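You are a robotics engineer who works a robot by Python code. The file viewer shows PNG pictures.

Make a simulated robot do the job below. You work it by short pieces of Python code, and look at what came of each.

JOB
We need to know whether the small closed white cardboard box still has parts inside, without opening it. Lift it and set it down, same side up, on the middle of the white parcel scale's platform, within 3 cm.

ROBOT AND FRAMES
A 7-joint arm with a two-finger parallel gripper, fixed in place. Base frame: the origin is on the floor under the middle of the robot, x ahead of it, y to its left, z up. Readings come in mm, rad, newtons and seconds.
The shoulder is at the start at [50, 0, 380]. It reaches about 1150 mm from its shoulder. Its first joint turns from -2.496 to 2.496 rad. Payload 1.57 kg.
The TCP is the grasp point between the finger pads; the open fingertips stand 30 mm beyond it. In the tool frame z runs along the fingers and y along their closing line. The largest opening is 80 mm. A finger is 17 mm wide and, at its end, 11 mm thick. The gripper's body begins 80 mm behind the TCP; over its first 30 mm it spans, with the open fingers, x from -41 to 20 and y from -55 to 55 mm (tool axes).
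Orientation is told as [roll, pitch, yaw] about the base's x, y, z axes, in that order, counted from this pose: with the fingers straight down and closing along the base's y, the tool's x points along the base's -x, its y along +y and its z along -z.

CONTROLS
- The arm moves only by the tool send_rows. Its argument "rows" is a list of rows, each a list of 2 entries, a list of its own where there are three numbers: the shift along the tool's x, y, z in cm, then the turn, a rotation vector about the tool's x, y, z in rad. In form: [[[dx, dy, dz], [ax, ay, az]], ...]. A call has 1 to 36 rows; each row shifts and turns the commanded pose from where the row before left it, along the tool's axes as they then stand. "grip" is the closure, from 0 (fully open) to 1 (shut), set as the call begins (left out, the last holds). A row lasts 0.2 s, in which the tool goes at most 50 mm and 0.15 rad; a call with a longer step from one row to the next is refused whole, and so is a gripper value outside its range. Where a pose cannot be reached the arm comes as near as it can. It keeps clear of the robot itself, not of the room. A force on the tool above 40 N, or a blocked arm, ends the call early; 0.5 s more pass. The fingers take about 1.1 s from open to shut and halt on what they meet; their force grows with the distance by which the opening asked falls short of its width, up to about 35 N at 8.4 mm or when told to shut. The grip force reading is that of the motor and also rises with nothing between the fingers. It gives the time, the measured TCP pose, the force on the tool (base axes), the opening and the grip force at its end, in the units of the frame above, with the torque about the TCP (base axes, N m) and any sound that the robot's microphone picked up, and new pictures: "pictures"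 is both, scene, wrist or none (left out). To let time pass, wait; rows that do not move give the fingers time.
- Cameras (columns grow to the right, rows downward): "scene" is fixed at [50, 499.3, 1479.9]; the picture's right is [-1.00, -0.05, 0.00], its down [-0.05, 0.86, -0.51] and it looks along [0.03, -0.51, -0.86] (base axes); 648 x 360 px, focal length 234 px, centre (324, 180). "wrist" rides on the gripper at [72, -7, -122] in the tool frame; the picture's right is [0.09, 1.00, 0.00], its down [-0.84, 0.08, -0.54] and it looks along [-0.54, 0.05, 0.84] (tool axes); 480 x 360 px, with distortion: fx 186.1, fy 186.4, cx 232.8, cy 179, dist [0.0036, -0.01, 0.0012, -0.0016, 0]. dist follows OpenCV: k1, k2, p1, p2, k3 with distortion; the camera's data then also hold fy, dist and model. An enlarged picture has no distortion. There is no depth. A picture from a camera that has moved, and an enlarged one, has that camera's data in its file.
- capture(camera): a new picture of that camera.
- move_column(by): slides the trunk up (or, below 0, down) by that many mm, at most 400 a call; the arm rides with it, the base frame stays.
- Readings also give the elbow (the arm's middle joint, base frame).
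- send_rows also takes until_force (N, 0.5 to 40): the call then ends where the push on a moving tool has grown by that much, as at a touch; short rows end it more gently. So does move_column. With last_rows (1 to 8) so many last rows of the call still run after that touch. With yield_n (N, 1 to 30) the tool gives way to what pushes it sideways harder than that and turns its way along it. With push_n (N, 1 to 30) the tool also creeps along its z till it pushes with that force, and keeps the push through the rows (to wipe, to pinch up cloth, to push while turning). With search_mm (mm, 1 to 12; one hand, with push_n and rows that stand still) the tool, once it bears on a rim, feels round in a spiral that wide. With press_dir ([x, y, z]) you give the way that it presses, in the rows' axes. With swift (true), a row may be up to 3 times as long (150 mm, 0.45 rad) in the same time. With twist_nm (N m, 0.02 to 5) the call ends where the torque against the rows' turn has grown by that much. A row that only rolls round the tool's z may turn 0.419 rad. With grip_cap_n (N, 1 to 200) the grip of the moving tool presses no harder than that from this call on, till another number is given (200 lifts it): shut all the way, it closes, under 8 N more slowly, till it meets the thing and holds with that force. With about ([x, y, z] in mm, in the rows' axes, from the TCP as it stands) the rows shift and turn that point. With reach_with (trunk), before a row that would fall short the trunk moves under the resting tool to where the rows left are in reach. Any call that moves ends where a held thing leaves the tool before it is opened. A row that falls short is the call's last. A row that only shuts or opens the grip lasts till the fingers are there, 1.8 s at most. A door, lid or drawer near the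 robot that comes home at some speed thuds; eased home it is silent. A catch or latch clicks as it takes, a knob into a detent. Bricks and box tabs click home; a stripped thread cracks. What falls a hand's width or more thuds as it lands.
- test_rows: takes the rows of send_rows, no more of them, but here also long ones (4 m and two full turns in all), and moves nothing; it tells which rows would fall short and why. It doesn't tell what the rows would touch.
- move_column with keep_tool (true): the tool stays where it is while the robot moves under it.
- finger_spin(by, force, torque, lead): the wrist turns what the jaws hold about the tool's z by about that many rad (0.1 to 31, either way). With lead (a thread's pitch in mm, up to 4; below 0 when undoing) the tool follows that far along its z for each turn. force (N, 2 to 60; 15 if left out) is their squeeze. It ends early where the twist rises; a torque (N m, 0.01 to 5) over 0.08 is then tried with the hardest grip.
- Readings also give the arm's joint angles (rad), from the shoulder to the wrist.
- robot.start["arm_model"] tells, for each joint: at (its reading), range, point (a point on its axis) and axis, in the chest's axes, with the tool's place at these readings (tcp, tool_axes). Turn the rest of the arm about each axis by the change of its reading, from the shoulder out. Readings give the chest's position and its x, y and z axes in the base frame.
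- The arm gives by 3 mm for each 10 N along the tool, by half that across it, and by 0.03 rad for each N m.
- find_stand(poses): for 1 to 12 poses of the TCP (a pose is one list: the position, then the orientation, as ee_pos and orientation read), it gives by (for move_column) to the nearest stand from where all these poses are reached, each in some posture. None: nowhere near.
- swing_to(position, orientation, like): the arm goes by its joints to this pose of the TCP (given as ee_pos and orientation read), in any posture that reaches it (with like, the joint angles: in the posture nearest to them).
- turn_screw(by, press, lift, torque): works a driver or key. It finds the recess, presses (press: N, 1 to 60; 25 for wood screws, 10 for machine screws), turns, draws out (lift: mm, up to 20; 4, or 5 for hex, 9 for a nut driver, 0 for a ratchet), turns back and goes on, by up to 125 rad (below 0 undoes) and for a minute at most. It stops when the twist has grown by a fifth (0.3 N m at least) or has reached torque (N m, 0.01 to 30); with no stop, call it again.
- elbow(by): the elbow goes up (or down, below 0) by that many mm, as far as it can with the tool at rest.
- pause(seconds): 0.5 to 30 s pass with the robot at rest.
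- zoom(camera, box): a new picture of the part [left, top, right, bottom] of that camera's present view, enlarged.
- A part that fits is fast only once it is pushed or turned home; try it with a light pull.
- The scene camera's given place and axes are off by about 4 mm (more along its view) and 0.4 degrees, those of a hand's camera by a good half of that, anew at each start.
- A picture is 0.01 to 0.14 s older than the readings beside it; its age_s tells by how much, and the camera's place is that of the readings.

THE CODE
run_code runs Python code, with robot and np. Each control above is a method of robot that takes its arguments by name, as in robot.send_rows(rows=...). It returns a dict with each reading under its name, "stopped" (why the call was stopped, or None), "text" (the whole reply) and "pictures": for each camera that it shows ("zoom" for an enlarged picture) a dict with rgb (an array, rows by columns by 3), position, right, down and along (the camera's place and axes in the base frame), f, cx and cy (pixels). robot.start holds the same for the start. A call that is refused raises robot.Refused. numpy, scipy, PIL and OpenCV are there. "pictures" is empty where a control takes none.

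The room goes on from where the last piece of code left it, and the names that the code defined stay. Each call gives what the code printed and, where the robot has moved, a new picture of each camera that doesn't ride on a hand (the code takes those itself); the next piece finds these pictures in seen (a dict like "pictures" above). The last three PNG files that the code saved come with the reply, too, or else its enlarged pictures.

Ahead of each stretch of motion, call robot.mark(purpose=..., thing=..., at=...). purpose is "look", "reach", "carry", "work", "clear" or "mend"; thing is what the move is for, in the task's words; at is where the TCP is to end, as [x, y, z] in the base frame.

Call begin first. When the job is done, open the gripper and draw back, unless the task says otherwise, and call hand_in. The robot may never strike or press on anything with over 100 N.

Request:
begin()

```text
The code runs in /workdir/runs/start0.
clock: 0.0
ee_pos: [395.6, -34.9, 737.7]
orientation: [-0.004, 0.0, -0.001]
wrist_force: [0.7, -0.1, -0.1]
ft_torque: [0.01, -0.02, 0.05]
opening: 79.8
grip_force: 0.1
joint angles: [0.232, -0.017, -0.066, 0.328, 0.138, 0.625, -0.197]
elbow: [158.8, 9.0, 992.9]
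trunk travel left (down, up): [-100.0, 110.0]
chest position: [0.8, 0.2, 464.5]
chest axes: [[1.0, 0.0, -0.0005], [0.0, 1.0, -0.0009], [0.0005, 0.0009, 1.0]]
at 0 s; pictures: scene
```

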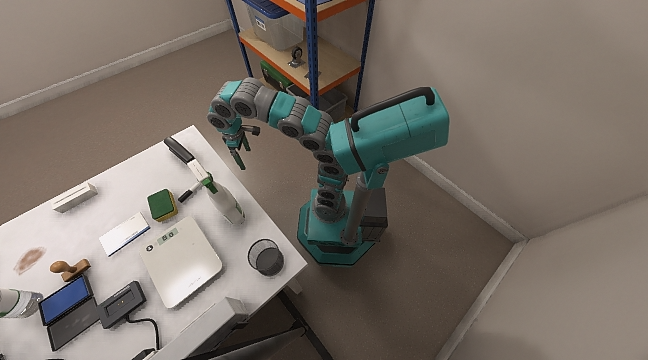

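```python
from PIL import Image
print({k:v for k,v in robot.start.items() if k not in('pictures',)})
s=robot.capture(camera='scene'); 
print({k:v for k,v in s['pictures']['scene'].items() if k!='rgb'})
z=robot.zoom(camera='scene',box=[0,110,330,360]); Image.fromarray(z['pictures']['zoom']['rgb']).save('a.png')
z2=robot.zoom(camera='scene',box=[35,165,125,225]); Image.fromarray(z2['pictures']['zoom']['rgb']).save('b.png')
w=robot.capture(camera='wrist'); Image.fromarray(w['pictures']['wrist']['rgb']).save('c.png')
print({k:v for k,v in w['pictures']['wrist'].items() if k!='rgb'})
print({k:v for k,v in z2['pictures']['zoom'].items() if k!='rgb'}, z2['pictures']['zoom']['rgb'].shape)
```

```text
{'stopped': None, 'text': 'clock: 0.0\nee_pos: [395.6, -34.9, 737.7]\norientation: [-0.004, 0.0, -0.001]\nwrist_force: [0.7, -0.1, -0.1]\nft_torque: [0.01, -0.02, 0.05]\nopening: 79.8\ngrip_force: 0.1\njoint angles: [0.232, -0.017, -0.066, 0.328, 0.138, 0.625, -0.197]\nelbow: [158.8, 9.0, 992.9]\ntrunk travel left (down, up): [-100.0, 110.0]\nchest position: [0.8, 0.2, 464.5]\nchest axes: [[1.0, 0.0, -0.0005], [0.0, 1.0, -0.0009], [0.0005, 0.0009, 1.0]]', 'clock': 0.0, 'ee_pos': [395.6, -34.9, 737.7], 'orientation': [-0.004, 0.0, -0.001], 'wrist_force': [0.7, -0.1, -0.1], 'ft_torque': [0.01, -0.02, 0.05], 'opening': 79.8, 'grip_force': 0.1, 'joint angles': [0.232, -0.017, -0.066, 0.328, 0.138, 0.625, -0.197], 'elbow': [158.8, 9.0, 992.9], 'trunk travel left (down, up)': [-100.0, 110.0], 'chest position': [0.8, 0.2, 464.5], 'chest axes': [[1.0, 0.0, -0.0005], [0.0, 1.0, -0.0009], [0.0005, 0.0009, 1.0]], 'arm_model': {'at': [0.23195, -0.01676, -0.06615, 0.32847, 0.1384, 0.62518, -0.19722], 'range': [[-2.46091, 2.46091], [-0.41888, 0.64577], [-0.62832, 0.62832], [-0.29671, 0.64577], [-2.86234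, 2.86234], [-0.68068, 0.68068], [-3.00197, 3.00197]], 'point': [[49.8, -0.4, -84.7], [46.2, 0.3, 144.2], [40.2, 6.4, 287.8], [159.3, 10.1, 528.7], [226.7, -3.3, 550.4], [394.1, -36.7, 488.4], [394.1, -36.6, 428.4]], 'axis': [[0.0005, 0.0009, -1.0], [0.6895, 2.9197, 0.003], [1.944, -0.4592, 0.1011], [0.9373, 3.8534, -0.5226], [0.9353, -0.1868, 0.3005], [0.5865, 2.9421, 0.0028], [0.0005, 0.0009, -1.0]], 'slides': [False, False, False, False, False, False, False], 'tcp': [394.2, -36.5, 273.4], 'tool_axes': [[-1.0, -0.0004, -0.0005], [-0.0004, 1.0, 0.0009], [0.0005, 0.0009, -1.0]]}}
{'position': array([  50. ,  499.3, 1479.9]), 'right': array([-0.9985, -0.0545,  0.    ]), 'down': array([-0.0469,  0.8581, -0.5113]), 'along': array([ 0.0279, -0.5105, -0.8594]), 'f': 234.1, 'cx': 324.0, 'cy': 180.0, 'age_s': 0.11}
{'position': array([323. , -42.1, 857.6]), 'right': array([-9.280e-02,  9.957e-01, -4.000e-04]), 'down': array([0.8369, 0.0782, 0.5418]), 'along': array([ 0.5395,  0.05  , -0.8406]), 'f': 186.1, 'cx': 232.8, 'cy': 179.0, 'fy': 186.4, 'dist': array([ 0.0036, -0.01  ,  0.0012, -0.0016,  0.    ]), 'model': 'radial', 'age_s': 0.105}
{'position': array([  50. ,  499.3, 1479.9]), 'right': array([-0.9985, -0.0545,  0.    ]), 'down': array([-0.0469,  0.8581, -0.5113]), 'along': array([ 0.0279, -0.5105, -0.8594]), 'f': 1404.3, 'cx': 1788.0, 'cy': 90.0, 'age_s': 0.11} (360, 648, 3)
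at 0 s; pictures: a.png, b.png, c.png
```

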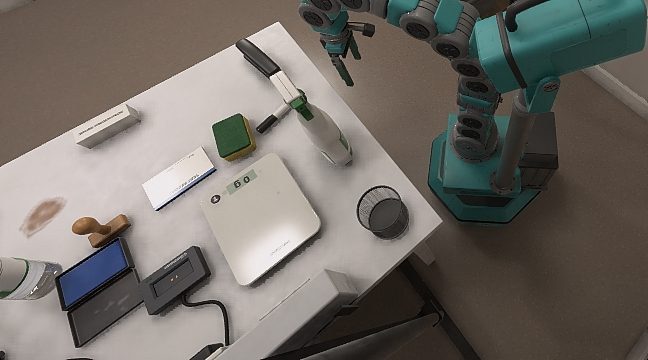

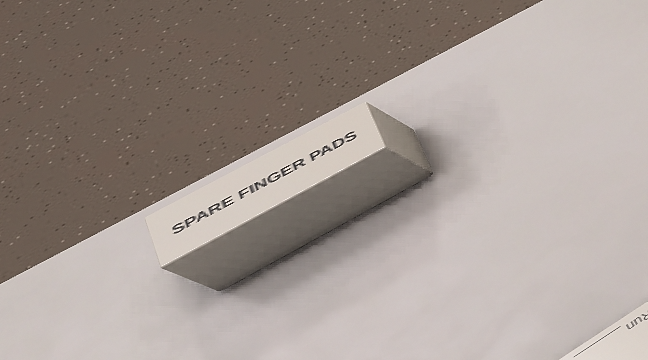

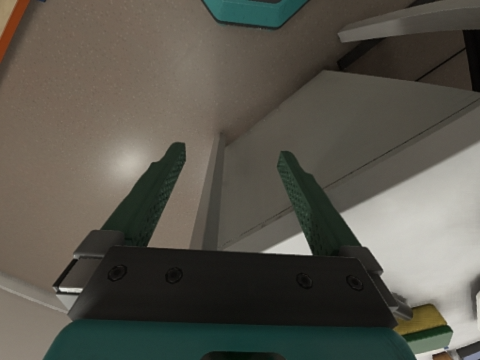

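```python
def zm(box,name,cam='scene'):
    z=robot.zoom(camera=cam,box=box)['pictures']['zoom']; Image.fromarray(z['rgb']).save(name); return z
zbox=z2['pictures']['zoom']
zcard=zm([85,200,175,262],'a.png')
zscale=zm([120,210,240,312],'b.png')
zrest=zm([150,120,290,240],'c.png')
```

```text
at 0 s; pictures: a.png, b.png, c.png
```

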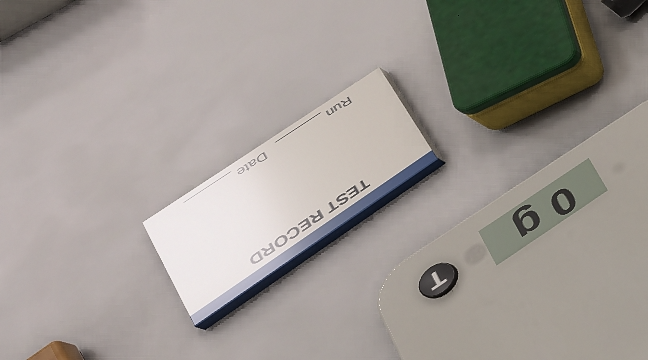

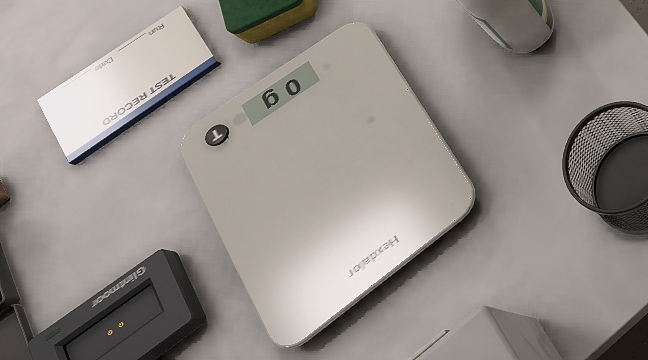

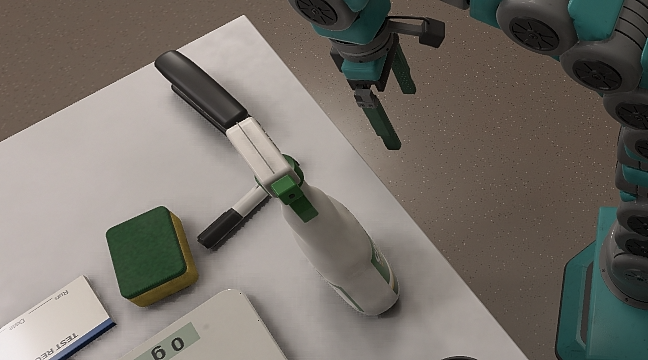

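```python
zw1=zm([320,240,480,360],'a.png','wrist')
zw2=zm([200,50,480,260],'b.png','wrist')
ze=zm([220,200,360,330],'c.png')
for z in (zw1,zw2,ze,zrest): print({k:v for k,v in z.items() if k!='rgb'},z['rgb'].shape)
```

```text
{'position': array([323. , -42.1, 857.6]), 'right': array([-9.280e-02,  9.957e-01, -4.000e-04]), 'down': array([0.8369, 0.0782, 0.5418]), 'along': array([ 0.5395,  0.05  , -0.8406]), 'f': 470.6, 'cx': -221.0, 'cy': -151.9, 'age_s': 0.105} (358, 480, 3)
{'position': array([323. , -42.1, 857.6]), 'right': array([-9.280e-02,  9.957e-01, -4.000e-04]), 'down': array([0.8369, 0.0782, 0.5418]), 'along': array([ 0.5395,  0.05  , -0.8406]), 'f': 300.2, 'cx': 52.8, 'cy': 222.9, 'age_s': 0.105} (358, 480, 3)
{'position': array([  50. ,  499.3, 1479.9]), 'right': array([-0.9985, -0.0545,  0.    ]), 'down': array([-0.0469,  0.8581, -0.5113]), 'along': array([ 0.0279, -0.5105, -0.8594]), 'f': 648.1, 'cx': 418.2, 'cy': -55.4, 'age_s': 0.11} (360, 648, 3)
{'position': array([  50. ,  499.3, 1479.9]), 'right': array([-0.9985, -0.0545,  0.    ]), 'down': array([-0.0469,  0.8581, -0.5113]), 'along': array([ 0.0279, -0.5105, -0.8594]), 'f': 702.2, 'cx': 636.0, 'cy': 180.0, 'age_s': 0.11} (360, 648, 3)
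at 0 s; pictures: a.png, b.png, c.png
```

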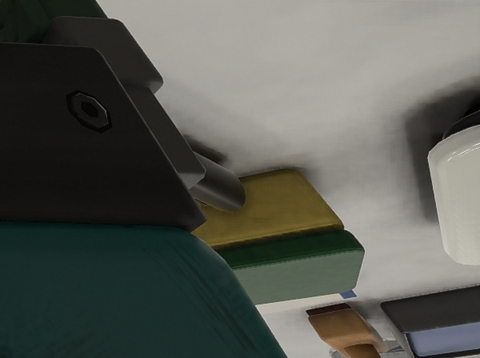

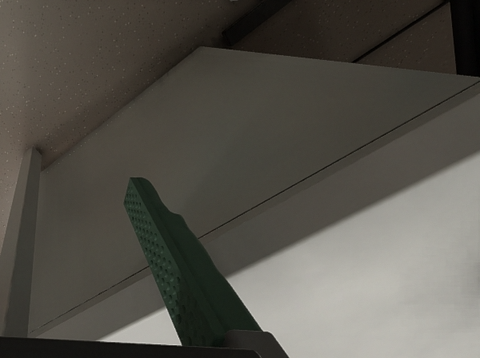

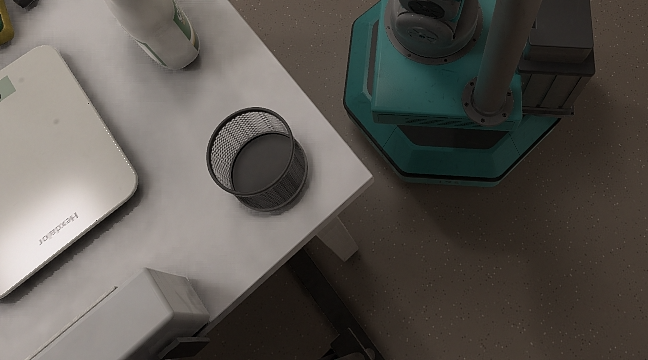

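```python
def ray(p,u,v):
    d=p['along']+p['right']*(u-p['cx'])/p['f']+p['down']*(v-p['cy'])/p.get('fy',p['f']); return np.array(p['position'],float),d/np.linalg.norm(d)
def onz(p,u,v,z):
    o,d=ray(p,u,v); return o+d*(z-o[2])/d[2]
def tri(*rs):
    A=np.zeros((3,3));b=np.zeros(3)
    for o,d in rs:
        M=np.eye(3)-np.outer(d,d);A+=M;b+=M@o
    x=np.linalg.solve(A,b); return x,[np.linalg.norm(np.cross(x-o,d)) for o,d in rs]
def proj(p,X):
    q=np.array(X)-p['position']; z=q@p['along']; return np.array([p['cx']+p['f']*(q@p['right'])/z,p['cy']+p.get('fy',p['f'])*(q@p['down'])/z])
np.set_printoptions(precision=1,suppress=True)
o,d1=ray(zw2,480,152);_,d2=ray(zw2,70,340); n=np.cross(d1,d2)
for p,u,v in((zrest,245,15),(ze,372,179),(ze,229,0)):
    oo,d=ray(p,u,v); t=(o-oo)@n/(d@n); print(oo+t*d)
print('sponge',tri(ray(zw1,364,246),ray(zrest,125,298)), tri(ray(zw1,364,246),ray(zrest,186,266)))
```

```text
[ 651.1 -189.6  733. ]
[106.5 364.3 761.7]
[303.8 160.3 753.2]
sponge (array([590.5, 263.8, 777.7]), [np.float64(12.063001969434803), np.float64(12.063001969434572)]) (array([546.2, 221.6, 784.5]), [np.float64(2.778333514967476), np.float64(2.7783335149676267)])
at 0 s; pictures: none, as the robot has not moved
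```

```python
for h in (720,730,740,750,760):
    A=onz(zrest,245,15,h);B=onz(ze,372,179,h)
    a=onz(zw2,480,152,h);b=onz(zw2,70,340,h)
    t=(B-A)/np.linalg.norm(B-A); nn=np.array([t[1],-t[0],0])
    print(h,A,B,a,b,(a-A)@nn,(b-A)@nn,np.degrees(np.arctan2(t[1],t[0])),np.degrees(np.arctan2(*(a-b)[1::-1])))
H=750
bt=[(146,215),(367,102),(386,147),(162,267)]
bb=[(432,173),(219,291)]
for hb in (30,35,40,45,50,55,60):
    print(hb,[onz(zbox,*q,H+hb) for q in bt[2:]],[onz(zbox,*q,H) for q in bb])
```

```text
720 [ 661.5 -201.5  720. ] [109.8 356.5 720. ] [352.8 163.6 720. ] [511.2 -12.  720. ] 37.162402266767074 26.345494352300335 134.67753484495665 132.0557604180388
730 [ 653.5 -192.3  730. ] [109.  358.4 730. ] [350.6 148.6 730. ] [497.5 -14.2 730. ] 24.35209496515715 14.321299544474327 134.67753484495665 132.0557604180388
740 [ 645.4 -183.1  740. ] [108.2 360.2 740. ] [348.5 133.7 740. ] [483.8 -16.4 740. ] 11.541787663547149 2.2971047366482584 134.67753484495665 132.0557604180388
750 [ 637.4 -173.9  750. ] [107.4 362.1 750. ] [346.3 118.7 750. ] [470.2 -18.6 750. ] -1.2685196380629136 -9.727090071177859 134.67753484495665 132.0557604180388
760 [ 629.3 -164.6  760. ] [106.6 364.  760. ] [344.1 103.8 760. ] [456.5 -20.8 760. ] -14.07882693967283 -21.751284879003883 134.67753484495665 132.0557604180388
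30 [array([863.4, 164.3, 780. ]), array([942.5, 242.3, 780. ])] [array([861.7, 165.2, 750. ]), array([939.7, 243.5, 750. ])]
35 [array([857.6, 166.7, 785. ]), array([936.2, 244.1, 785. ])] [array([861.7, 165.2, 750. ]), array([939.7, 243.5, 750. ])]
40 [array([851.8, 169.1, 790. ]), array([929.8, 246. , 790. ])] [array([861.7, 165.2, 750. ]), array([939.7, 243.5, 750. ])]
45 [array([845.9, 171.5, 795. ]), array([923.4, 247.8, 795. ])] [array([861.7, 165.2, 750. ]), array([939.7, 243.5, 750. ])]
50 [array([840.1, 173.9, 800. ]), array([917. , 249.6, 800. ])] [array([861.7, 165.2, 750. ]), array([939.7, 243.5, 750. ])]
55 [array([834.3, 176.3, 805. ]), array([910.7, 251.5, 805. ])] [array([861.7, 165.2, 750. ]), array([939.7, 243.5, 750. ])]
60 [array([828.5, 178.7, 810. ]), array([904.3, 253.3, 810. ])] [array([861.7, 165.2, 750. ]), array([939.7, 243.5, 750. ])]
at 0 s; pictures: none, as the robot has not moved
```

```python
H=745
T=np.array([onz(zbox,*q,H+32) for q in bt]); print(T, T.mean(0)); print([np.linalg.norm(T[i]-T[(i+1)%4]) for i in range(4)])
print('long dir',np.degrees(np.arctan2(*(T[3]-T[2])[1::-1])),np.degrees(np.arctan2(*(T[0]-T[1])[1::-1])))
sc=[(170,135),(362,10),(487,203),(282,360)]
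for hs in (15,25,35):
    S=np.array([onz(zscale,*q,H+hs) for q in sc]); print(hs,S,S.mean(0),[np.linalg.norm(S[i]-S[(i+1)%4]) for i in range(4)])
print('bottle base',onz(zrest,368,287,H))
for h in (150,200,230,260,290): print(h,onz(zrest,280,180,H+h),onz(zrest,240,125,H+h))
print('stapler',onz(zrest,165,58,H+40),onz(zrest,240,115,H+40))
print('cup',onz(ze,252,150,H+90))
full=s['pictures']['scene']
for h in (0,100,200,300,400): print('mon',h,onz(full,226,297,H+h),onz(full,155,355,H+h))
zmon=zm([110,270,270,360],'a.png')
zl=zm([0,230,170,360],'b.png')
zr=zm([190,50,460,270],'c.png')
```

```text
[[975.3 211.6 777. ]
 [894.6 134.7 777. ]
 [866.9 162.9 777. ]
 [946.4 241.2 777. ]] [920.8 187.6 777. ]
[np.float64(111.47325975428947), np.float64(39.506430707753594), np.float64(111.59364364317382), np.float64(41.39610860616067)]
long dir 44.57009953504299 43.59893150372028
15 [[631.5 344.7 760. ]
 [505.9 221.7 760. ]
 [343.  385.  760. ]
 [468.  505.4 760. ]] [487.1 364.2 760. ] [np.float64(175.8281393923952), np.float64(230.63143713948236), np.float64(173.6019435914311), np.float64(229.2458610798144)]
25 [[623.4 346.8 770. ]
 [499.5 225.5 770. ]
 [338.9 386.5 770. ]
 [462.2 505.3 770. ]] [481.  366.1 770. ] [np.float64(173.38574267906844), np.float64(227.42777778207878), np.float64(171.19047055918452), np.float64(226.06144850751525)]
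35 [[615.3 349.  780. ]
 [493.2 229.4 780. ]
 [334.9 388.1 780. ]
 [456.4 505.2 780. ]] [475.  367.9 780. ] [np.float64(170.94334596574157), np.float64(224.22411842467523), np.float64(168.77899752693796), np.float64(222.8770359352161)]
bottle base [365.1 217.9 745. ]
150 [413.5 170.7 895. ] [474.5 108.8 895. ]
200 [382.4 198.8 945. ] [438.2 142.2 945. ]
230 [363.8 215.6 975. ] [416.4 162.2 975. ]
260 [ 345.2  232.5 1005. ] [ 394.7  182.3 1005. ]
290 [ 326.5  249.3 1035. ] [ 372.9  202.3 1035. ]
stapler [686.5 -62.6 785. ] [559.4  20.8 785. ]
cup [219.9 357.5 835. ]
mon 0 [328.5 460.5 745. ] [472.4 600.1 745. ]
mon 100 [290.6 465.8 845. ] [414.9 586.4 845. ]
mon 200 [252.7 471.1 945. ] [357.5 572.7 945. ]
mon 300 [ 214.8  476.4 1045. ] [ 300.  559. 1045.]
mon 400 [ 176.9  481.6 1145. ] [ 242.5  545.2 1145. ]
at 0 s; pictures: a.png, b.png, c.png
```

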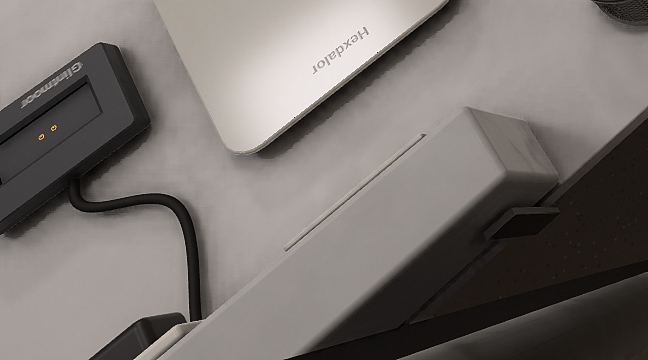

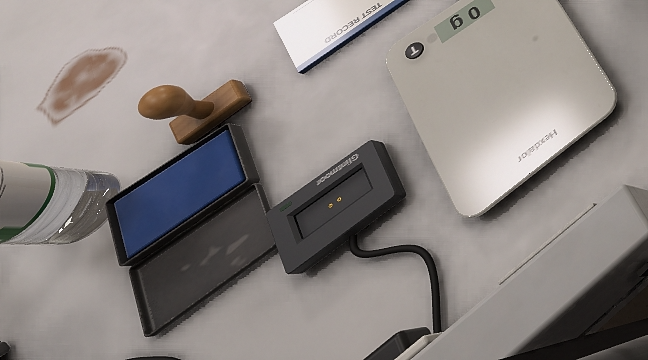

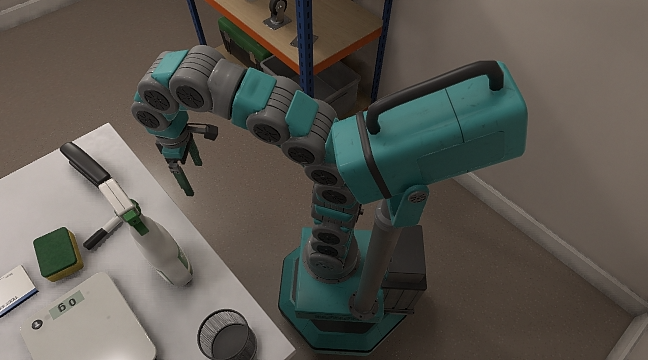

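```python
from scipy.spatial.transform import Rotation as Rot
R0=np.diag([-1.,1,-1])
def Rof(o): return Rot.from_euler('xyz',o).as_matrix()@R0
def ori(R): return Rot.from_matrix(R@R0.T).as_euler('xyz')
def Rg(yaw,tilt,roll=0): return Rof([np.radians(roll),-np.radians(tilt),np.radians(yaw)])
np.set_printoptions(precision=3,suppress=True)
print(Rg(44.3,30))
for t in (0,10,20,25,30,35,40,45,50,60):
    for nm,P in (('box',[921,188,775]),('up',[921,188,850]),('scale',[483,365,800])):
        try:
            r=robot.find_stand(poses=[P+list(ori(Rg(44.3,t)))]); print(t,nm,r['text'][:200].replace('\n',' | '))
        except Exception as e: print(t,nm,e)
```

```text
[[-0.62  -0.698  0.358]
 [-0.605  0.716  0.349]
 [-0.5   -0.    -0.866]]
0 box by: None
0 up by: None
0 scale by: None
10 box by: None
10 up by: None
10 scale by: 100.0
20 box by: None
20 up by: None
20 scale by: 100.0
25 box by: None
25 up by: None
25 scale by: 100.0
30 box by: None
30 up by: None
30 scale by: 100.0
35 box by: None
35 up by: None
35 scale by: 0.0
40 box by: None
40 up by: None
40 scale by: 0.0
45 box by: None
45 up by: None
45 scale by: 0.0
50 box by: None
50 up by: None
50 scale by: 0.0
60 box by: 100.0
60 up by: None
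60 scale by: 0.0
at 0 s; pictures: scene
```

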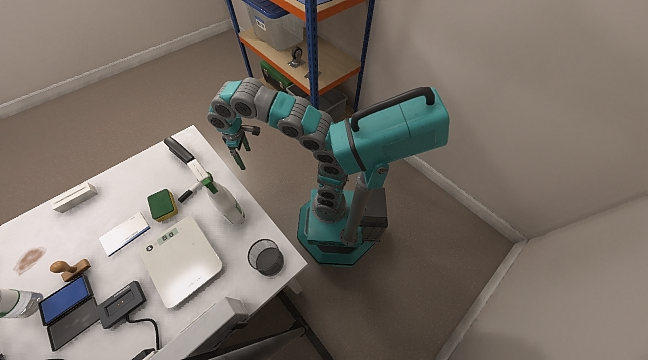

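```python
from scipy.optimize import least_squares
am=robot.start['arm_model']
q0=np.array(am['at']);rng=np.array(am['range']);PT=np.array(am['point']);AX=np.array(am['axis'])
C0=np.array(robot.start['chest position']);CA=np.array(robot.start['chest axes']).T
def fk(q,col=0):
    R=np.eye(3);t=np.zeros(3);pts=[]
    for i in range(7):
        pts.append(R@PT[i]+t)
        Ri=Rot.from_rotvec(AX[i]*(q[i]-q0[i])).as_matrix()
        t=R@(PT[i]-Ri@PT[i])+t;R=R@Ri
    p=R@np.array(am['tcp'])+t; Rt=R@np.array(am['tool_axes']).T
    c=C0+[0,0,col]
    return CA@p+c,CA@Rt,np.array([CA@x+c for x in pts])
print(fk(q0))
def ik(P,R,col,qi=None,w=0.0):
    qi=q0 if qi is None else qi
    def f(q):
        p,Rt,_=fk(q,col); return np.r_[p-P,300*Rot.from_matrix(Rt@R.T).as_rotvec(),w*(q-qi)]
    r=least_squares(f,np.clip(qi,rng[:,0]+1e-4,rng[:,1]-1e-4),bounds=(rng[:,0],rng[:,1])); return r.x,np.linalg.norm(r.fun[:6])
for t in (30,40,45,50,55,60,65,70):
    q,e=ik(np.array([921,188,770]),Rg(44.3,t),110,w=.1); print(t,q,round(e,1))
for t in (0,10,20,30,45,60):
    q,e=ik(np.array([483,365,790]),Rg(44.3,t),110,w=.1); print(t,q,round(e,1))
for yaw in (12,-45.7):
  for t in (20,30,40,50,60):
    print(yaw,t,robot.find_stand(poses=[[921,188,770]+list(ori(Rg(yaw,t)))])['text'],ik(np.array([921,188,770]),Rg(yaw,t),110,w=.1)[1])
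```

```text
(array([395.137, -36.054, 737.736]), array([[-1., -0.,  0.],
       [-0.,  1.,  0.],
       [ 0.,  0., -1.]]), array([[  50.558,   -0.276,  379.775],
       [  47.072,    0.63 ,  608.677],
       [  41.144,    6.859,  752.274],
       [ 160.364,   10.776,  993.111],
       [ 227.775,   -2.605, 1014.79 ],
       [ 395.144,  -36.06 ,  952.736],
       [ 395.114,  -36.014,  892.736]]))
30 [-0.138  0.328  0.027 -0.033  0.274  0.523 -0.539] 162.2
40 [-0.122  0.334  0.039 -0.03   0.367  0.484 -0.561] 140.5
45 [-0.115  0.338  0.045 -0.029  0.418  0.464 -0.579] 130.4
50 [-0.107  0.343  0.051 -0.027  0.472  0.444 -0.601] 121.1
55 [-0.099  0.348  0.057 -0.024  0.531  0.423 -0.63 ] 112.5
60 [-0.092  0.354  0.063 -0.022  0.595  0.402 -0.666] 104.8
65 [-0.085  0.36   0.07  -0.018  0.666  0.381 -0.712] 98.1
70 [-0.079  0.367  0.076 -0.014  0.746  0.36  -0.768] 92.6
0 [-0.66   0.178 -0.018  0.127  0.036  0.681 -0.076] 22.8
10 [-0.283  0.15  -0.22   0.123  0.47   0.645 -0.034] 0.0
20 [-0.304  0.106 -0.221  0.207  0.501  0.528 -0.146] 0.0
30 [-0.365  0.081 -0.187  0.275  0.493  0.419 -0.245] 0.0
45 [-0.499  0.07  -0.074  0.355  0.404  0.252 -0.371] 0.0
60 [-0.662  0.074  0.091  0.409  0.161  0.084 -0.385] 0.0
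12 20 by: None 176.30020465851084
12 30 by: None 147.96472397943532
12 40 by: None 121.08661300738126
12 50 by: 100.0 96.24519308189667
12 60 by: 100.0 74.22558131185365
-45.7 20 by: None 204.59301969651594
-45.7 30 by: None 190.4273928788072
-45.7 40 by: None 177.6656933823829
-45.7 50 by: None 166.66313157760732
-45.7 60 by: None 157.7496479975484
at 0 s; pictures: scene
```

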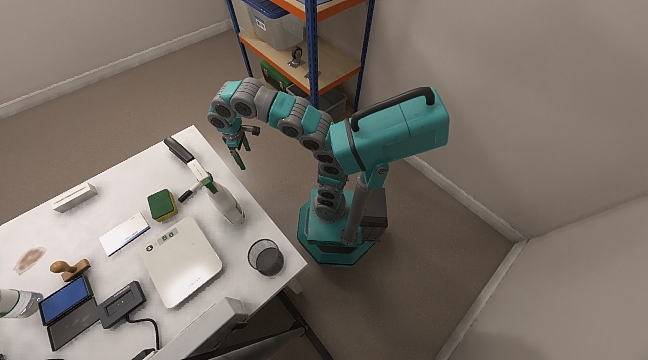

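```python
def rx(a): c,s=np.cos(a),np.sin(a); return np.array([[1,0,0],[0,c,-s],[0,s,c]])
def ry(a): c,s=np.cos(a),np.sin(a); return np.array([[c,0,s],[0,1,0],[-s,0,c]])
def rz(a): c,s=np.cos(a),np.sin(a); return np.array([[c,-s,0],[s,c,0],[0,0,1]])
def fk(q,col=0):
    p=np.array([50.5,0,380.+col]);R=rz(-q[0]);pts=[p.copy()]
    def adv(l):
        nonlocal p
        p=p+R[:,2]*l; pts.append(p.copy())
    adv(85)
    for i in range(3): R=R@ry(q[1]); adv(72)
    for i in range(2): R=R@rx(q[2]); adv(72)
    for i in range(4): R=R@ry(q[3]); adv(72)
    R=R@rz(q[4]); adv(63.1)
    for l in (72,72,60): R=R@ry(q[5]); adv(l)
    R=R@rz(q[6]); adv(155)
    return p,R,np.array(pts)
print(fk(q0))
for t in (30,40,45,50,55,60,65,70):
  for P in ([921,188,770],[895,163,770],[895,163,830]):
    q,e=ik(np.array(P),Rg(44.3,t),110,w=.1); print(t,P,q,round(e,1))
```

```text
(array([395.128, -35.803, 738.089]), array([[-1., -0.,  0.],
       [-0.,  1., -0.],
       [-0., -0., -1.]]), array([[  50.5  ,    0.   ,  380.   ],
       [  50.5  ,    0.   ,  465.   ],
       [  49.326,    0.277,  536.99 ],
       [  46.977,    0.832,  608.949],
       [  43.456,    1.664,  680.858],
       [  41.036,    7.126,  752.61 ],
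       [  39.728,   17.194,  823.891],
       [  61.067,   21.391,  892.528],
       [ 102.77 ,   19.269,  951.182],
       [ 160.378,   11.054,  993.583],
       [ 227.732,   -2.376, 1015.195],
       [ 286.76 ,  -14.145, 1034.135],
       [ 353.778,  -27.514, 1011.466],
       [ 395.107,  -35.765,  953.089],
       [ 395.113,  -35.776,  893.089],
       [ 395.128,  -35.803,  738.089]]))
30 [921, 188, 770] [-0.13   0.419  0.018 -0.083  0.31   0.541 -0.546] 72.4
30 [895, 163, 770] [-0.101  0.413  0.02  -0.084  0.325  0.566 -0.564] 53.0
30 [895, 163, 830] [-0.102  0.39   0.021 -0.082  0.326  0.57  -0.544] 74.6
40 [921, 188, 770] [-0.103  0.425  0.022 -0.078  0.419  0.506 -0.574] 44.3
40 [895, 163, 770] [-0.071  0.418  0.024 -0.079  0.438  0.531 -0.591] 25.1
40 [895, 163, 830] [-0.073  0.394  0.025 -0.078  0.435  0.536 -0.564] 46.2
45 [921, 188, 770] [-0.09   0.428  0.024 -0.075  0.477  0.487 -0.595] 30.8
45 [895, 163, 770] [-0.056  0.421  0.026 -0.076  0.499  0.513 -0.613] 11.6
45 [895, 163, 830] [-0.058  0.397  0.027 -0.075  0.493  0.518 -0.581] 32.4
50 [921, 188, 770] [-0.076  0.432  0.026 -0.073  0.539  0.469 -0.623] 17.6
50 [895, 163, 770] [ 0.097  0.426 -0.058 -0.075  0.584  0.485 -0.597] 0.0
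50 [895, 163, 830] [-0.044  0.401  0.029 -0.072  0.553  0.499 -0.604] 18.9
55 [921, 188, 770] [-0.063  0.437  0.027 -0.07   0.607  0.45  -0.658] 5.0
55 [895, 163, 770] [ 0.298  0.482 -0.186 -0.154  0.591  0.491 -0.477] 0.0
55 [895, 163, 830] [-0.03   0.406  0.03  -0.069  0.617  0.481 -0.632] 5.7
60 [921, 188, 770] [ 0.191  0.473 -0.131 -0.117  0.645  0.435 -0.56 ] 0.0
60 [895, 163, 770] [-0.08   0.325  0.068  0.122  0.767  0.334 -1.031] 0.0
60 [895, 163, 830] [ 0.216  0.445 -0.115 -0.124  0.686  0.47  -0.523] 0.0
65 [921, 188, 770] [ 0.354  0.497 -0.239 -0.14   0.644  0.405 -0.527] 0.0
65 [895, 163, 770] [-0.253  0.313  0.193  0.143  0.773  0.312 -1.185] 0.0
65 [895, 163, 830] [-0.083  0.322  0.076  0.095  0.801  0.348 -0.991] 0.0
70 [921, 188, 770] [-0.297  0.348  0.202  0.11   0.881  0.306 -1.215] 0.0
70 [895, 163, 770] [-0.401  0.308  0.301  0.146  0.793  0.302 -1.316] 0.0
70 [895, 163, 830] [-0.261  0.309  0.198  0.118  0.807  0.326 -1.146] 0.0
at 0 s; pictures: none, as the robot has not moved
```

```python
from scipy.optimize import minimize
FL=np.diag([-1.,-1,1])
def Ru(yaw,tilt): return Rg(yaw,tilt)@FL
def dense(pts,n=4): return np.concatenate([np.linspace(pts[i],pts[i+1],n,endpoint=False) for i in range(len(pts)-1)]+[pts[-1:]])
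TA=np.array([641,-178.]);e1=np.array([0.711,0.703]);e2=np.array([-0.703,0.711])
def d_table(X):
    a=(X[:,:2]-TA)@e1;b=(X[:,:2]-TA)@e2
    v=np.c_[-a,np.maximum(-b,b-760),X[:,2]-H]
    return np.linalg.norm(np.maximum(v,0),axis=1)+np.minimum(v.max(1),0)
def d_cyl(X,c,r,top):
    v=np.c_[np.linalg.norm(X[:,:2]-c,axis=1)-r,X[:,2]-top]
    return np.linalg.norm(np.maximum(v,0),axis=1)+np.minimum(v.max(1),0)
OBS={'bottle':([365,215],52,1015),'cup':([220,357],48,850),'sponge':([583,215],55,790),'stap':([660,-45],45,810),'stap2':([590,5],45,810),'strip':([320,500],50,860),'strip2':([400,570],50,860)}
def spheres(q,col):
    p,R,pts=fk(q,col)
    A=dense(pts[1:-1]); r=np.full(len(A),50.)
    G=np.array([[-10,y,z] for y in(-25,25) for z in(-110,-135)]+[[72,-7,-125]]+[[0,y,z] for y in(-46,46) for z in (-60,-30,0,22)])
    rg=np.array([38]*4+[28]+[9]*8)
    return np.r_[A,p+G@R.T],np.r_[r,rg],len(A)
def clear(q,col):
    X,r,n=spheres(q,col)
    o={'tab_arm':(d_table(X[:n])-r[:n]).min(),'tab_hand':(d_table(X[n:])-r[n:]).min()}
    for k,v in OBS.items(): o[k]=(d_cyl(X,*v)-r).min()
    return {k:int(v) for k,v in o.items()}
def ik3(P,R,col,q3,qi):
    idx=[0,1,3,4,5,6]
    def full(x): q=np.zeros(7);q[idx]=x;q[2]=q3;return q
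    def f(x):
        p,Rt,_=fk(full(x),col); return np.r_[p-P,300*Rot.from_matrix(Rt@R.T).as_rotvec()]
    r=least_squares(f,np.array(qi)[idx],bounds=(rng[idx,0],rng[idx,1])); return full(r.x),np.linalg.norm(r.fun)
for t in (55,60,65):
  for q3 in (-.1,0,.1):
    q,e=ik3(np.array([908,175,773]),Ru(44.3,t),110,q3,[0,.3,0,.15,.7,.3,2.2]); print(t,q,round(e,1),clear(q,110))
for yaw in (90,105,120,134):
  for q3 in (-.2,0,.2,.4):
    q,e=ik3(np.array([483,365,795])-18*np.array([np.cos(np.radians(yaw)),np.sin(np.radians(yaw)),0]),Ru(yaw,60),110,q3,[0,.1,0,.3,1.2,.4,2.0]); print(yaw,q,round(e,1),clear(q,110))
```

```text
55 [ 0.157  0.415 -0.1   -0.042  0.659  0.428  2.501] 0.0 {'tab_arm': 11, 'tab_hand': 6, 'bottle': 134, 'cup': 281, 'sponge': 133, 'stap': 21, 'stap2': -14, 'strip': 423, 'strip2': 488}
55 [-0.004  0.39   0.     0.002  0.646  0.414  2.395] 0.0 {'tab_arm': 27, 'tab_hand': 6, 'bottle': 111, 'cup': 258, 'sponge': 129, 'stap': 36, 'stap2': 4, 'strip': 399, 'strip2': 468}
55 [-0.163  0.395  0.1   -0.01   0.597  0.432  2.366] 0.0 {'tab_arm': 15, 'tab_hand': 6, 'bottle': 91, 'cup': 233, 'sponge': 118, 'stap': 36, 'stap2': 0, 'strip': 375, 'strip2': 449}
60 [ 0.164  0.357 -0.1    0.068  0.847  0.343  2.266] 0.0 {'tab_arm': 55, 'tab_hand': 8, 'bottle': 130, 'cup': 281, 'sponge': 145, 'stap': 37, 'stap2': 20, 'strip': 419, 'strip2': 485}
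60 [0.007 0.351 0.    0.081 0.785 0.346 2.212] 0.0 {'tab_arm': 55, 'tab_hand': 8, 'bottle': 115, 'cup': 260, 'sponge': 142, 'stap': 41, 'stap2': 24, 'strip': 401, 'strip2': 472}
60 [-0.15   0.353  0.1    0.074  0.703  0.358  2.192] 0.0 {'tab_arm': 53, 'tab_hand': 8, 'bottle': 99, 'cup': 237, 'sponge': 135, 'stap': 40, 'stap2': 22, 'strip': 382, 'strip2': 457}
65 [ 0.168  0.334 -0.1    0.121  1.035  0.3    2.065] 0.0 {'tab_arm': 43, 'tab_hand': 9, 'bottle': 130, 'cup': 282, 'sponge': 147, 'stap': 26, 'stap2': 24, 'strip': 418, 'strip2': 485}
65 [0.017 0.331 0.    0.13  0.951 0.304 2.029] 0.0 {'tab_arm': 43, 'tab_hand': 9, 'bottle': 118, 'cup': 261, 'sponge': 145, 'stap': 27, 'stap2': 27, 'strip': 404, 'strip2': 475}
65 [-0.134  0.332  0.1    0.124  0.849  0.313  2.022] 0.0 {'tab_arm': 43, 'tab_hand': 9, 'bottle': 106, 'cup': 241, 'sponge': 142, 'stap': 26, 'stap2': 25, 'strip': 387, 'strip2': 464}
90 [-0.003  0.052 -0.2    0.435  1.468  0.491  1.268] 0.0 {'tab_arm': 77, 'tab_hand': 30, 'bottle': 3, 'cup': 160, 'sponge': 19, 'stap': 194, 'stap2': 121, 'strip': 118, 'strip2': 148}
90 [-0.197  0.067  0.     0.436  1.128  0.408  1.328] 0.0 {'tab_arm': 77, 'tab_hand': 29, 'bottle': 3, 'cup': 160, 'sponge': 19, 'stap': 193, 'stap2': 121, 'strip': 118, 'strip2': 148}
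90 [-0.393  0.066  0.2    0.428  0.732  0.342  1.485] 0.0 {'tab_arm': 77, 'tab_hand': 29, 'bottle': 3, 'cup': 160, 'sponge': 19, 'stap': 190, 'stap2': 119, 'strip': 118, 'strip2': 148}
90 [-0.606  0.047  0.4    0.408  0.241  0.306  1.749] 0.0 {'tab_arm': 77, 'tab_hand': 30, 'bottle': 3, 'cup': 160, 'sponge': 19, 'stap': 185, 'stap2': 116, 'strip': 118, 'strip2': 148}
105 [ 0.07   0.111 -0.2    0.359  1.382  0.566  1.247] 0.0 {'tab_arm': 77, 'tab_hand': 30, 'bottle': 29, 'cup': 161, 'sponge': 13, 'stap': 166, 'stap2': 104, 'strip': 128, 'strip2': 160}
105 [-0.171  0.126  0.     0.363  1.042  0.506  1.301] 0.0 {'tab_arm': 77, 'tab_hand': 30, 'bottle': 37, 'cup': 161, 'sponge': 13, 'stap': 162, 'stap2': 102, 'strip': 128, 'strip2': 160}
105 [-0.411  0.124  0.2    0.352  0.689  0.463  1.419] 0.0 {'tab_arm': 77, 'tab_hand': 29, 'bottle': 37, 'cup': 161, 'sponge': 13, 'stap': 157, 'stap2': 100, 'strip': 128, 'strip2': 160}
105 [-0.679  0.102  0.4    0.321  0.298  0.445  1.588] 0.0 {'tab_arm': 77, 'tab_hand': 30, 'bottle': 37, 'cup': 161, 'sponge': 13, 'stap': 152, 'stap2': 96, 'strip': 128, 'strip2': 160}
120 [ 0.105  0.18  -0.2    0.268  1.321  0.636  1.274] 0.0 {'tab_arm': 77, 'tab_hand': 30, 'bottle': 35, 'cup': 166, 'sponge': 13, 'stap': 150, 'stap2': 104, 'strip': 140, 'strip2': 159}
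120 [-0.178  0.19   0.     0.277  0.995  0.604  1.297] 0.0 {'tab_arm': 77, 'tab_hand': 30, 'bottle': 54, 'cup': 166, 'sponge': 13, 'stap': 148, 'stap2': 104, 'strip': 140, 'strip2': 159}
120 [-0.458  0.188  0.2    0.262  0.682  0.586  1.372] 0.0 {'tab_arm': 77, 'tab_hand': 30, 'bottle': 69, 'cup': 166, 'sponge': 13, 'stap': 145, 'stap2': 100, 'strip': 140, 'strip2': 159}
120 [-0.778  0.172  0.4    0.214  0.365  0.595  1.473] 0.0 {'tab_arm': 77, 'tab_hand': 30, 'bottle': 69, 'cup': 166, 'sponge': 13, 'stap': 141, 'stap2': 96, 'strip': 140, 'strip2': 159}
134 [ 0.096  0.238 -0.2    0.193  1.292  0.681  1.298] 17.1 {'tab_arm': 72, 'tab_hand': 22, 'bottle': 40, 'cup': 169, 'sponge': 8, 'stap': 151, 'stap2': 109, 'strip': 143, 'strip2': 143}
134 [-0.204  0.246  0.     0.201  0.99   0.681  1.295] 9.6 {'tab_arm': 74, 'tab_hand': 26, 'bottle': 44, 'cup': 169, 'sponge': 10, 'stap': 150, 'stap2': 110, 'strip': 146, 'strip2': 145}
134 [-0.506  0.242  0.2    0.187  0.71   0.681  1.326] 11.1 {'tab_arm': 73, 'tab_hand': 25, 'bottle': 47, 'cup': 167, 'sponge': 10, 'stap': 147, 'stap2': 106, 'strip': 146, 'strip2': 145}
134 [-0.835  0.216  0.4    0.156  0.421  0.681  1.368] 22.6 {'tab_arm': 70, 'tab_hand': 21, 'bottle': 49, 'cup': 160, 'sponge': 7, 'stap': 141, 'stap2': 97, 'strip': 141, 'strip2': 143}
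at 0 s; pictures: none, as the robot has not moved
```

```python
Rgr=Ru(44.3,60); Pg=np.array([908,175,773.])
Ppre=Pg-85*Rgr[:,2]+[0,0,20]
qpre,e=ik3(Ppre,Rgr,110,0,[0,.3,0,.15,.7,.3,2.2]); print(Ppre,qpre,e,ori(Rgr))
for a in np.linspace(0,1,11):
    q=q0+(qpre-q0)*a; print(round(a,1),fk(q,110)[0].round(),clear(q,110))
zg=zm([200,95,280,180],'a.png')
zb=zm([175,150,260,230],'b.png')
zs=zm([150,125,215,180],'c.png')
print([onz(zrest,*q,785) for q in ((104,228),(167,204),(187,268),(125,299))])
```

```text
[855.316 123.588 835.5  ] [0.091 0.275 0.    0.143 0.841 0.361 2.129] 1.7358390016391256e-13 [ 0.     1.047 -2.368]
0.0 [395. -36. 848.] {'tab_arm': 218, 'tab_hand': 82, 'bottle': 139, 'cup': 294, 'sponge': 216, 'stap': 213, 'stap2': 141, 'strip': 436, 'strip2': 500}
0.1 [450. -17. 845.] {'tab_arm': 207, 'tab_hand': 73, 'bottle': 144, 'cup': 290, 'sponge': 162, 'stap': 160, 'stap2': 80, 'strip': 431, 'strip2': 484}
0.2 [503.   4. 844.] {'tab_arm': 200, 'tab_hand': 59, 'bottle': 133, 'cup': 286, 'sponge': 119, 'stap': 113, 'stap2': 31, 'strip': 434, 'strip2': 476}
0.3 [554.  25. 842.] {'tab_arm': 194, 'tab_hand': 53, 'bottle': 127, 'cup': 283, 'sponge': 95, 'stap': 77, 'stap2': 3, 'strip': 420, 'strip2': 472}
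0.4 [603.  45. 842.] {'tab_arm': 188, 'tab_hand': 48, 'bottle': 137, 'cup': 280, 'sponge': 95, 'stap': 52, 'stap2': -16, 'strip': 416, 'strip2': 457}
0.5 [650.  64. 842.] {'tab_arm': 180, 'tab_hand': 46, 'bottle': 145, 'cup': 278, 'sponge': 101, 'stap': 48, 'stap2': 0, 'strip': 421, 'strip2': 452}
0.6 [695.  82. 842.] {'tab_arm': 171, 'tab_hand': 47, 'bottle': 142, 'cup': 277, 'sponge': 90, 'stap': 61, 'stap2': 37, 'strip': 433, 'strip2': 458}
0.7 [738.  97. 842.] {'tab_arm': 160, 'tab_hand': 50, 'bottle': 142, 'cup': 276, 'sponge': 98, 'stap': 64, 'stap2': 64, 'strip': 429, 'strip2': 474}
0.8 [779. 109. 841.] {'tab_arm': 148, 'tab_hand': 55, 'bottle': 142, 'cup': 275, 'sponge': 121, 'stap': 67, 'stap2': 77, 'strip': 426, 'strip2': 498}
0.9 [818. 118. 839.] {'tab_arm': 134, 'tab_hand': 62, 'bottle': 141, 'cup': 274, 'sponge': 148, 'stap': 76, 'stap2': 93, 'strip': 424, 'strip2': 504}
1.0 [855. 124. 835.] {'tab_arm': 117, 'tab_hand': 70, 'bottle': 140, 'cup': 272, 'sponge': 161, 'stap': 78, 'stap2': 103, 'strip': 422, 'strip2': 500}
[array([656.965, 180.305, 785.   ]), array([599.339, 146.831, 785.   ]), array([547.002, 222.3  , 785.   ]), array([598.38, 260.27, 785.  ])]
at 0 s; pictures: a.png, b.png, c.png
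```

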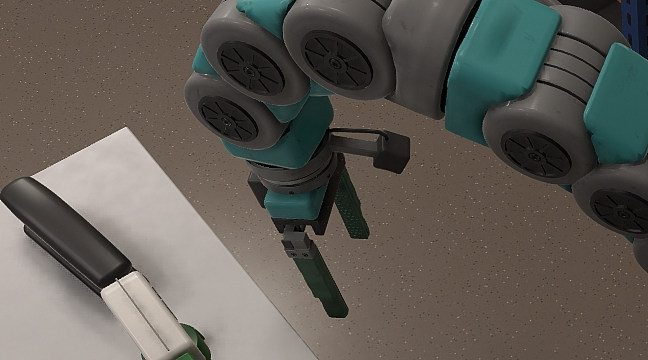

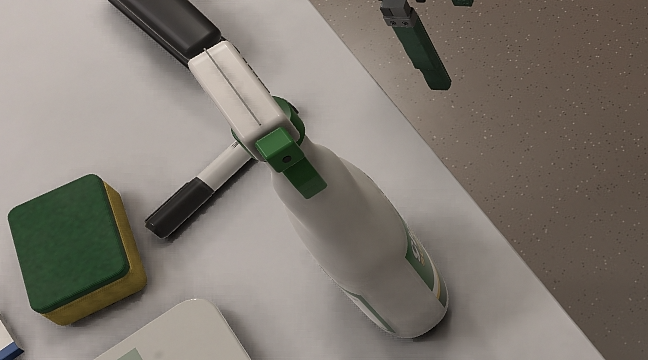

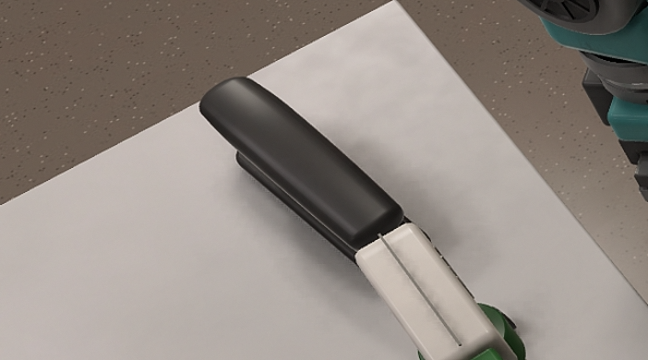

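```python
robot.mark(purpose='reach',thing='small closed white cardboard box',at=[float(x) for x in Ppre])
r=robot.move_column(by=110); print(r['text'])
w1=robot.capture(camera='wrist')['pictures']['wrist']; Image.fromarray(w1['rgb']).resize((960,720)).save('a.png')
def pose(r): return np.array(r['ee_pos'],float),Rof(r['orientation'])
def mkrows(P,R,poses):
    rows=[]
    for p,Rn in poses:
        rows.append([list(map(float,R.T@(p-P)/10)),list(map(float,Rot.from_matrix(R.T@Rn).as_rotvec()))]);P,R=p,Rn
    return rows
def ease(n,k=.25):
    t=(np.arange(n)+.5)/n; v=np.minimum(1,np.minimum(t,1-t)/k); return np.cumsum(v)/v.sum()
qs=np.array(r['joint angles']);P,R=pose(r)
poses=[];qi=qs
for a in ease(26):
    q=qs+(qpre-qs)*a; p,Rn,_=fk(q,110); p=p+[0,0,55*np.sin(np.pi*a**.8)]; poses.append((p,Rn))
    qi,e=ik(p,Rn,110,qi,w=1); print(p.round(),qi.round(2),round(e,1),min(clear(qi,110).items(),key=lambda x:x[1]))
rows=mkrows(P,R,poses); print(np.linalg.norm(np.array(rows),axis=2).max(0))
print(robot.test_rows(rows=rows)['text'])
```

```text
clock: 1.9
ee_pos: [393.9, -35.6, 846.9]
orientation: [-0.004, 0.001, -0.001]
wrist_force: [0.2, 0.8, -0.6]
ft_torque: [0.01, -0.02, -0.01]
opening: 79.8
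grip_force: 0.0
joint angles: [0.227, -0.017, -0.065, 0.33, 0.134, 0.625, -0.194]
elbow: [160.3, 8.9, 1101.5]
trunk travel left (down, up): [-210.0, 0.0]
chest position: [-0.2, -0.3, 575.2]
chest axes: [[1.0, 0.0, -0.0004], [0.0, 1.0, -0.0009], [0.0004, 0.0009, 1.0]]
[396. -35. 849.] [ 0.23 -0.02 -0.07  0.33  0.14  0.63 -0.19] 0.0 ('tab_hand', 82)
[403. -33. 852.] [ 0.23 -0.01 -0.07  0.32  0.15  0.63 -0.16] 0.0 ('tab_hand', 83)
[414. -29. 857.] [ 0.24 -0.   -0.07  0.31  0.17  0.63 -0.12] 0.0 ('tab_hand', 85)
[429. -23. 863.] [ 0.25  0.01 -0.07  0.29  0.2   0.63 -0.05] 0.0 ('tab_hand', 89)
[448. -16. 870.] [ 0.25  0.02 -0.07  0.28  0.24  0.64  0.03] 0.0 ('stap2', 89)
[471.  -8. 877.] [ 0.26  0.03 -0.07  0.26  0.28  0.63  0.14] 0.0 ('stap2', 73)
[498.   3. 883.] [ 0.26  0.05 -0.07  0.24  0.32  0.63  0.27] 0.0 ('stap2', 62)
[524.  14. 888.] [ 0.26  0.07 -0.07  0.22  0.36  0.63  0.41] 0.0 ('stap2', 52)
[550.  24. 892.] [ 0.25  0.09 -0.06  0.21  0.4   0.62  0.54] 0.0 ('stap2', 40)
[576.  35. 895.] [ 0.24  0.1  -0.06  0.19  0.44  0.61  0.67] 0.0 ('stap2', 38)
[601.  45. 896.] [ 0.23  0.12 -0.06  0.18  0.47  0.6   0.81] 0.0 ('stap2', 37)
[625.  55. 896.] [ 0.22  0.14 -0.05  0.17  0.5   0.58  0.93] 0.0 ('stap2', 36)
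[649.  65. 894.] [ 0.21  0.15 -0.05  0.16  0.52  0.56  1.06] 0.0 ('stap2', 36)
[673.  74. 892.] [ 0.19  0.16 -0.04  0.16  0.55  0.55  1.18] 0.0 ('stap2', 47)
[696.  83. 889.] [ 0.18  0.18 -0.04  0.15  0.57  0.53  1.31] 0.0 ('stap2', 66)
[718.  91. 885.] [ 0.16  0.19 -0.03  0.15  0.6   0.51  1.42] 0.0 ('stap2', 84)
[740.  98. 879.] [ 0.14  0.2  -0.02  0.15  0.62  0.48  1.54] 0.0 ('tab_hand', 87)
[761. 104. 873.] [ 0.12  0.22 -0.01  0.15  0.64  0.46  1.65] 0.0 ('tab_hand', 84)
[782. 110. 867.] [ 0.1   0.23 -0.    0.14  0.67  0.44  1.75] 0.0 ('tab_hand', 81)
[802. 115. 859.] [0.08 0.24 0.01 0.14 0.7  0.42 1.86] 0.0 ('tab_hand', 78)
[819. 118. 852.] [0.07 0.25 0.02 0.14 0.72 0.4  1.94] 0.0 ('tab_hand', 76)
[832. 121. 847.] [0.05 0.26 0.03 0.14 0.74 0.39 2.01] 0.0 ('tab_hand', 74)
[842. 122. 842.] [0.04 0.27 0.03 0.14 0.76 0.38 2.06] 0.0 ('tab_hand', 72)
[850. 123. 838.] [0.03 0.27 0.04 0.14 0.77 0.37 2.1 ] 0.0 ('tab_hand', 71)
[854. 123. 836.] [0.03 0.27 0.04 0.14 0.78 0.36 2.12] 0.0 ('tab_hand', 70)
[855. 124. 835.] [0.02 0.28 0.04 0.14 0.78 0.36 2.13] 0.0 ('tab_hand', 70)
[2.97  0.146]
every row is in reach
at 2 s; pictures: scene, a.png
```

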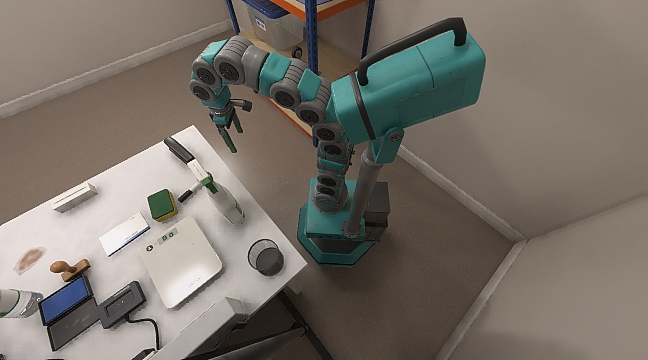

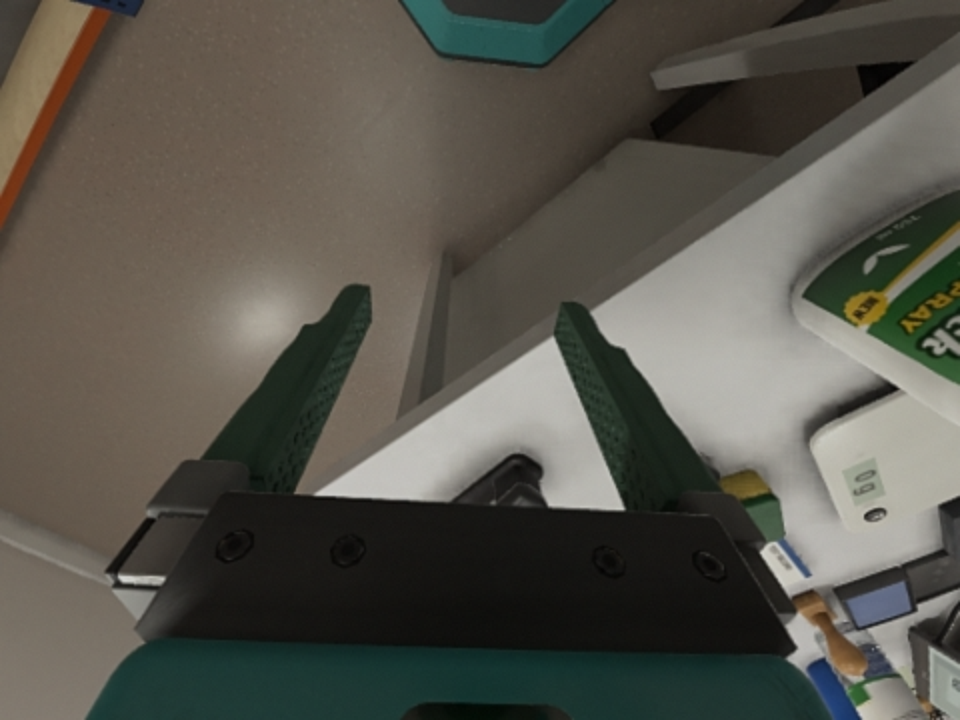

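```python
zw3=zm([385,185,480,285],'a.png','wrist')
zw4=zm([140,20,480,275],'b.png','wrist')
zs2=zm([130,210,205,262],'c.png')
```

```text
at 2 s; pictures: a.png, b.png, c.png
```

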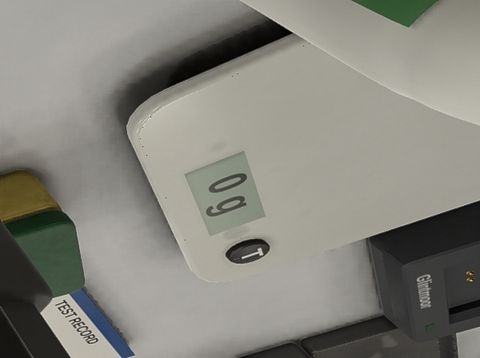

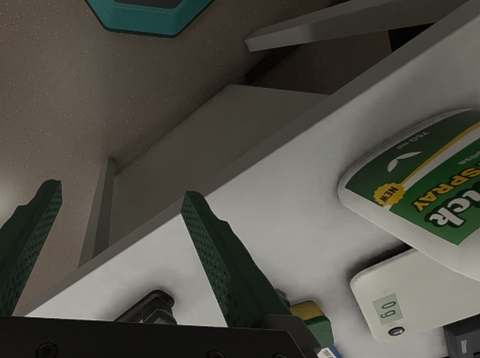

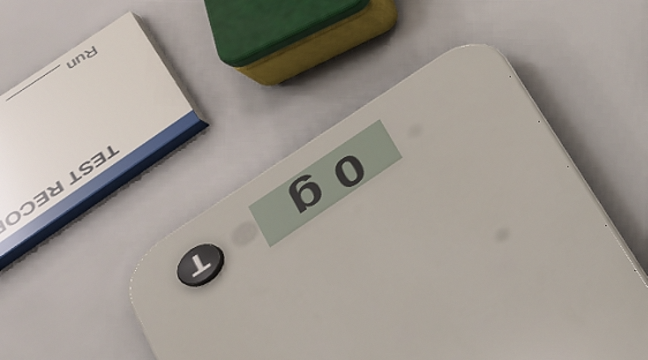

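```python
pairs=[((185,174),(380,120)),((244,151),(403,157)),((266,217),(269,247)),((209,236),(248,206)),((248,252),(200,264))]
for a,b in pairs: print(tri(ray(zw3,*a),ray(zs2,*b)))
o,d1=ray(zw2,480,152);_,d2=ray(zw2,70,340); n=np.cross(d1,d2)
for u,v in ((24,315),(205,195),(480,15)):
    oo,d=ray(zw4,u,v); t=(o-oo)@n/(d@n); print(oo+t*d)
r=robot.send_rows(rows=rows,grip=0,pictures='wrist'); print(r['text'])
print(clear(np.array(r['joint angles']),110))
w2=robot.capture(camera='wrist')['pictures']['wrist']; Image.fromarray(w2['rgb']).resize((960,720)).save('a.png')
```

```text
(array([528.252, 276.919, 769.923]), [np.float64(1.8584154683479512), np.float64(1.8584154683480263)])
(array([511.392, 293.229, 769.974]), [np.float64(1.8411731123136055), np.float64(1.8411731123138055)])
(array([554.289, 336.17 , 769.963]), [np.float64(2.2887597099208445), np.float64(2.2887597099207198)])
(array([571.21 , 318.996, 769.684]), [np.float64(2.3080438912704433), np.float64(2.30804389127032)])
(array([580.343, 345.298, 770.835]), [np.float64(2.4095429859109934), np.float64(2.409542985911072)])
[ 667.056 -171.622  712.407]
[418.487  48.798 744.176]
[270.896 183.599 760.776]
clock: 8.2
ee_pos: [854.9, 124.2, 837.3]
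orientation: [0.005, 1.049, -2.359]
wrist_force: [0.2, -0.5, 0.3]
ft_torque: [-0.03, 0.01, 0.0]
opening: 79.8
grip_force: 0.1
joint angles: [0.002, 0.274, 0.058, 0.141, 0.77, 0.365, 2.124]
elbow: [458.1, -35.0, 948.6]
joints allow a turn about the tool's z of: [0.873, -5.76]
trunk travel left (down, up): [-210.0, 0.0]
chest position: [1.2, -0.4, 574.0]
chest axes: [[1.0, 0.0, -0.0027], [0.0, 1.0, -0.0009], [0.0027, 0.0009, 1.0]]
{'tab_arm': 121, 'tab_hand': 74, 'bottle': 137, 'cup': 262, 'sponge': 163, 'stap': 80, 'stap2': 105, 'strip': 415, 'strip2': 496}
at 8 s; pictures: scene, a.png
```

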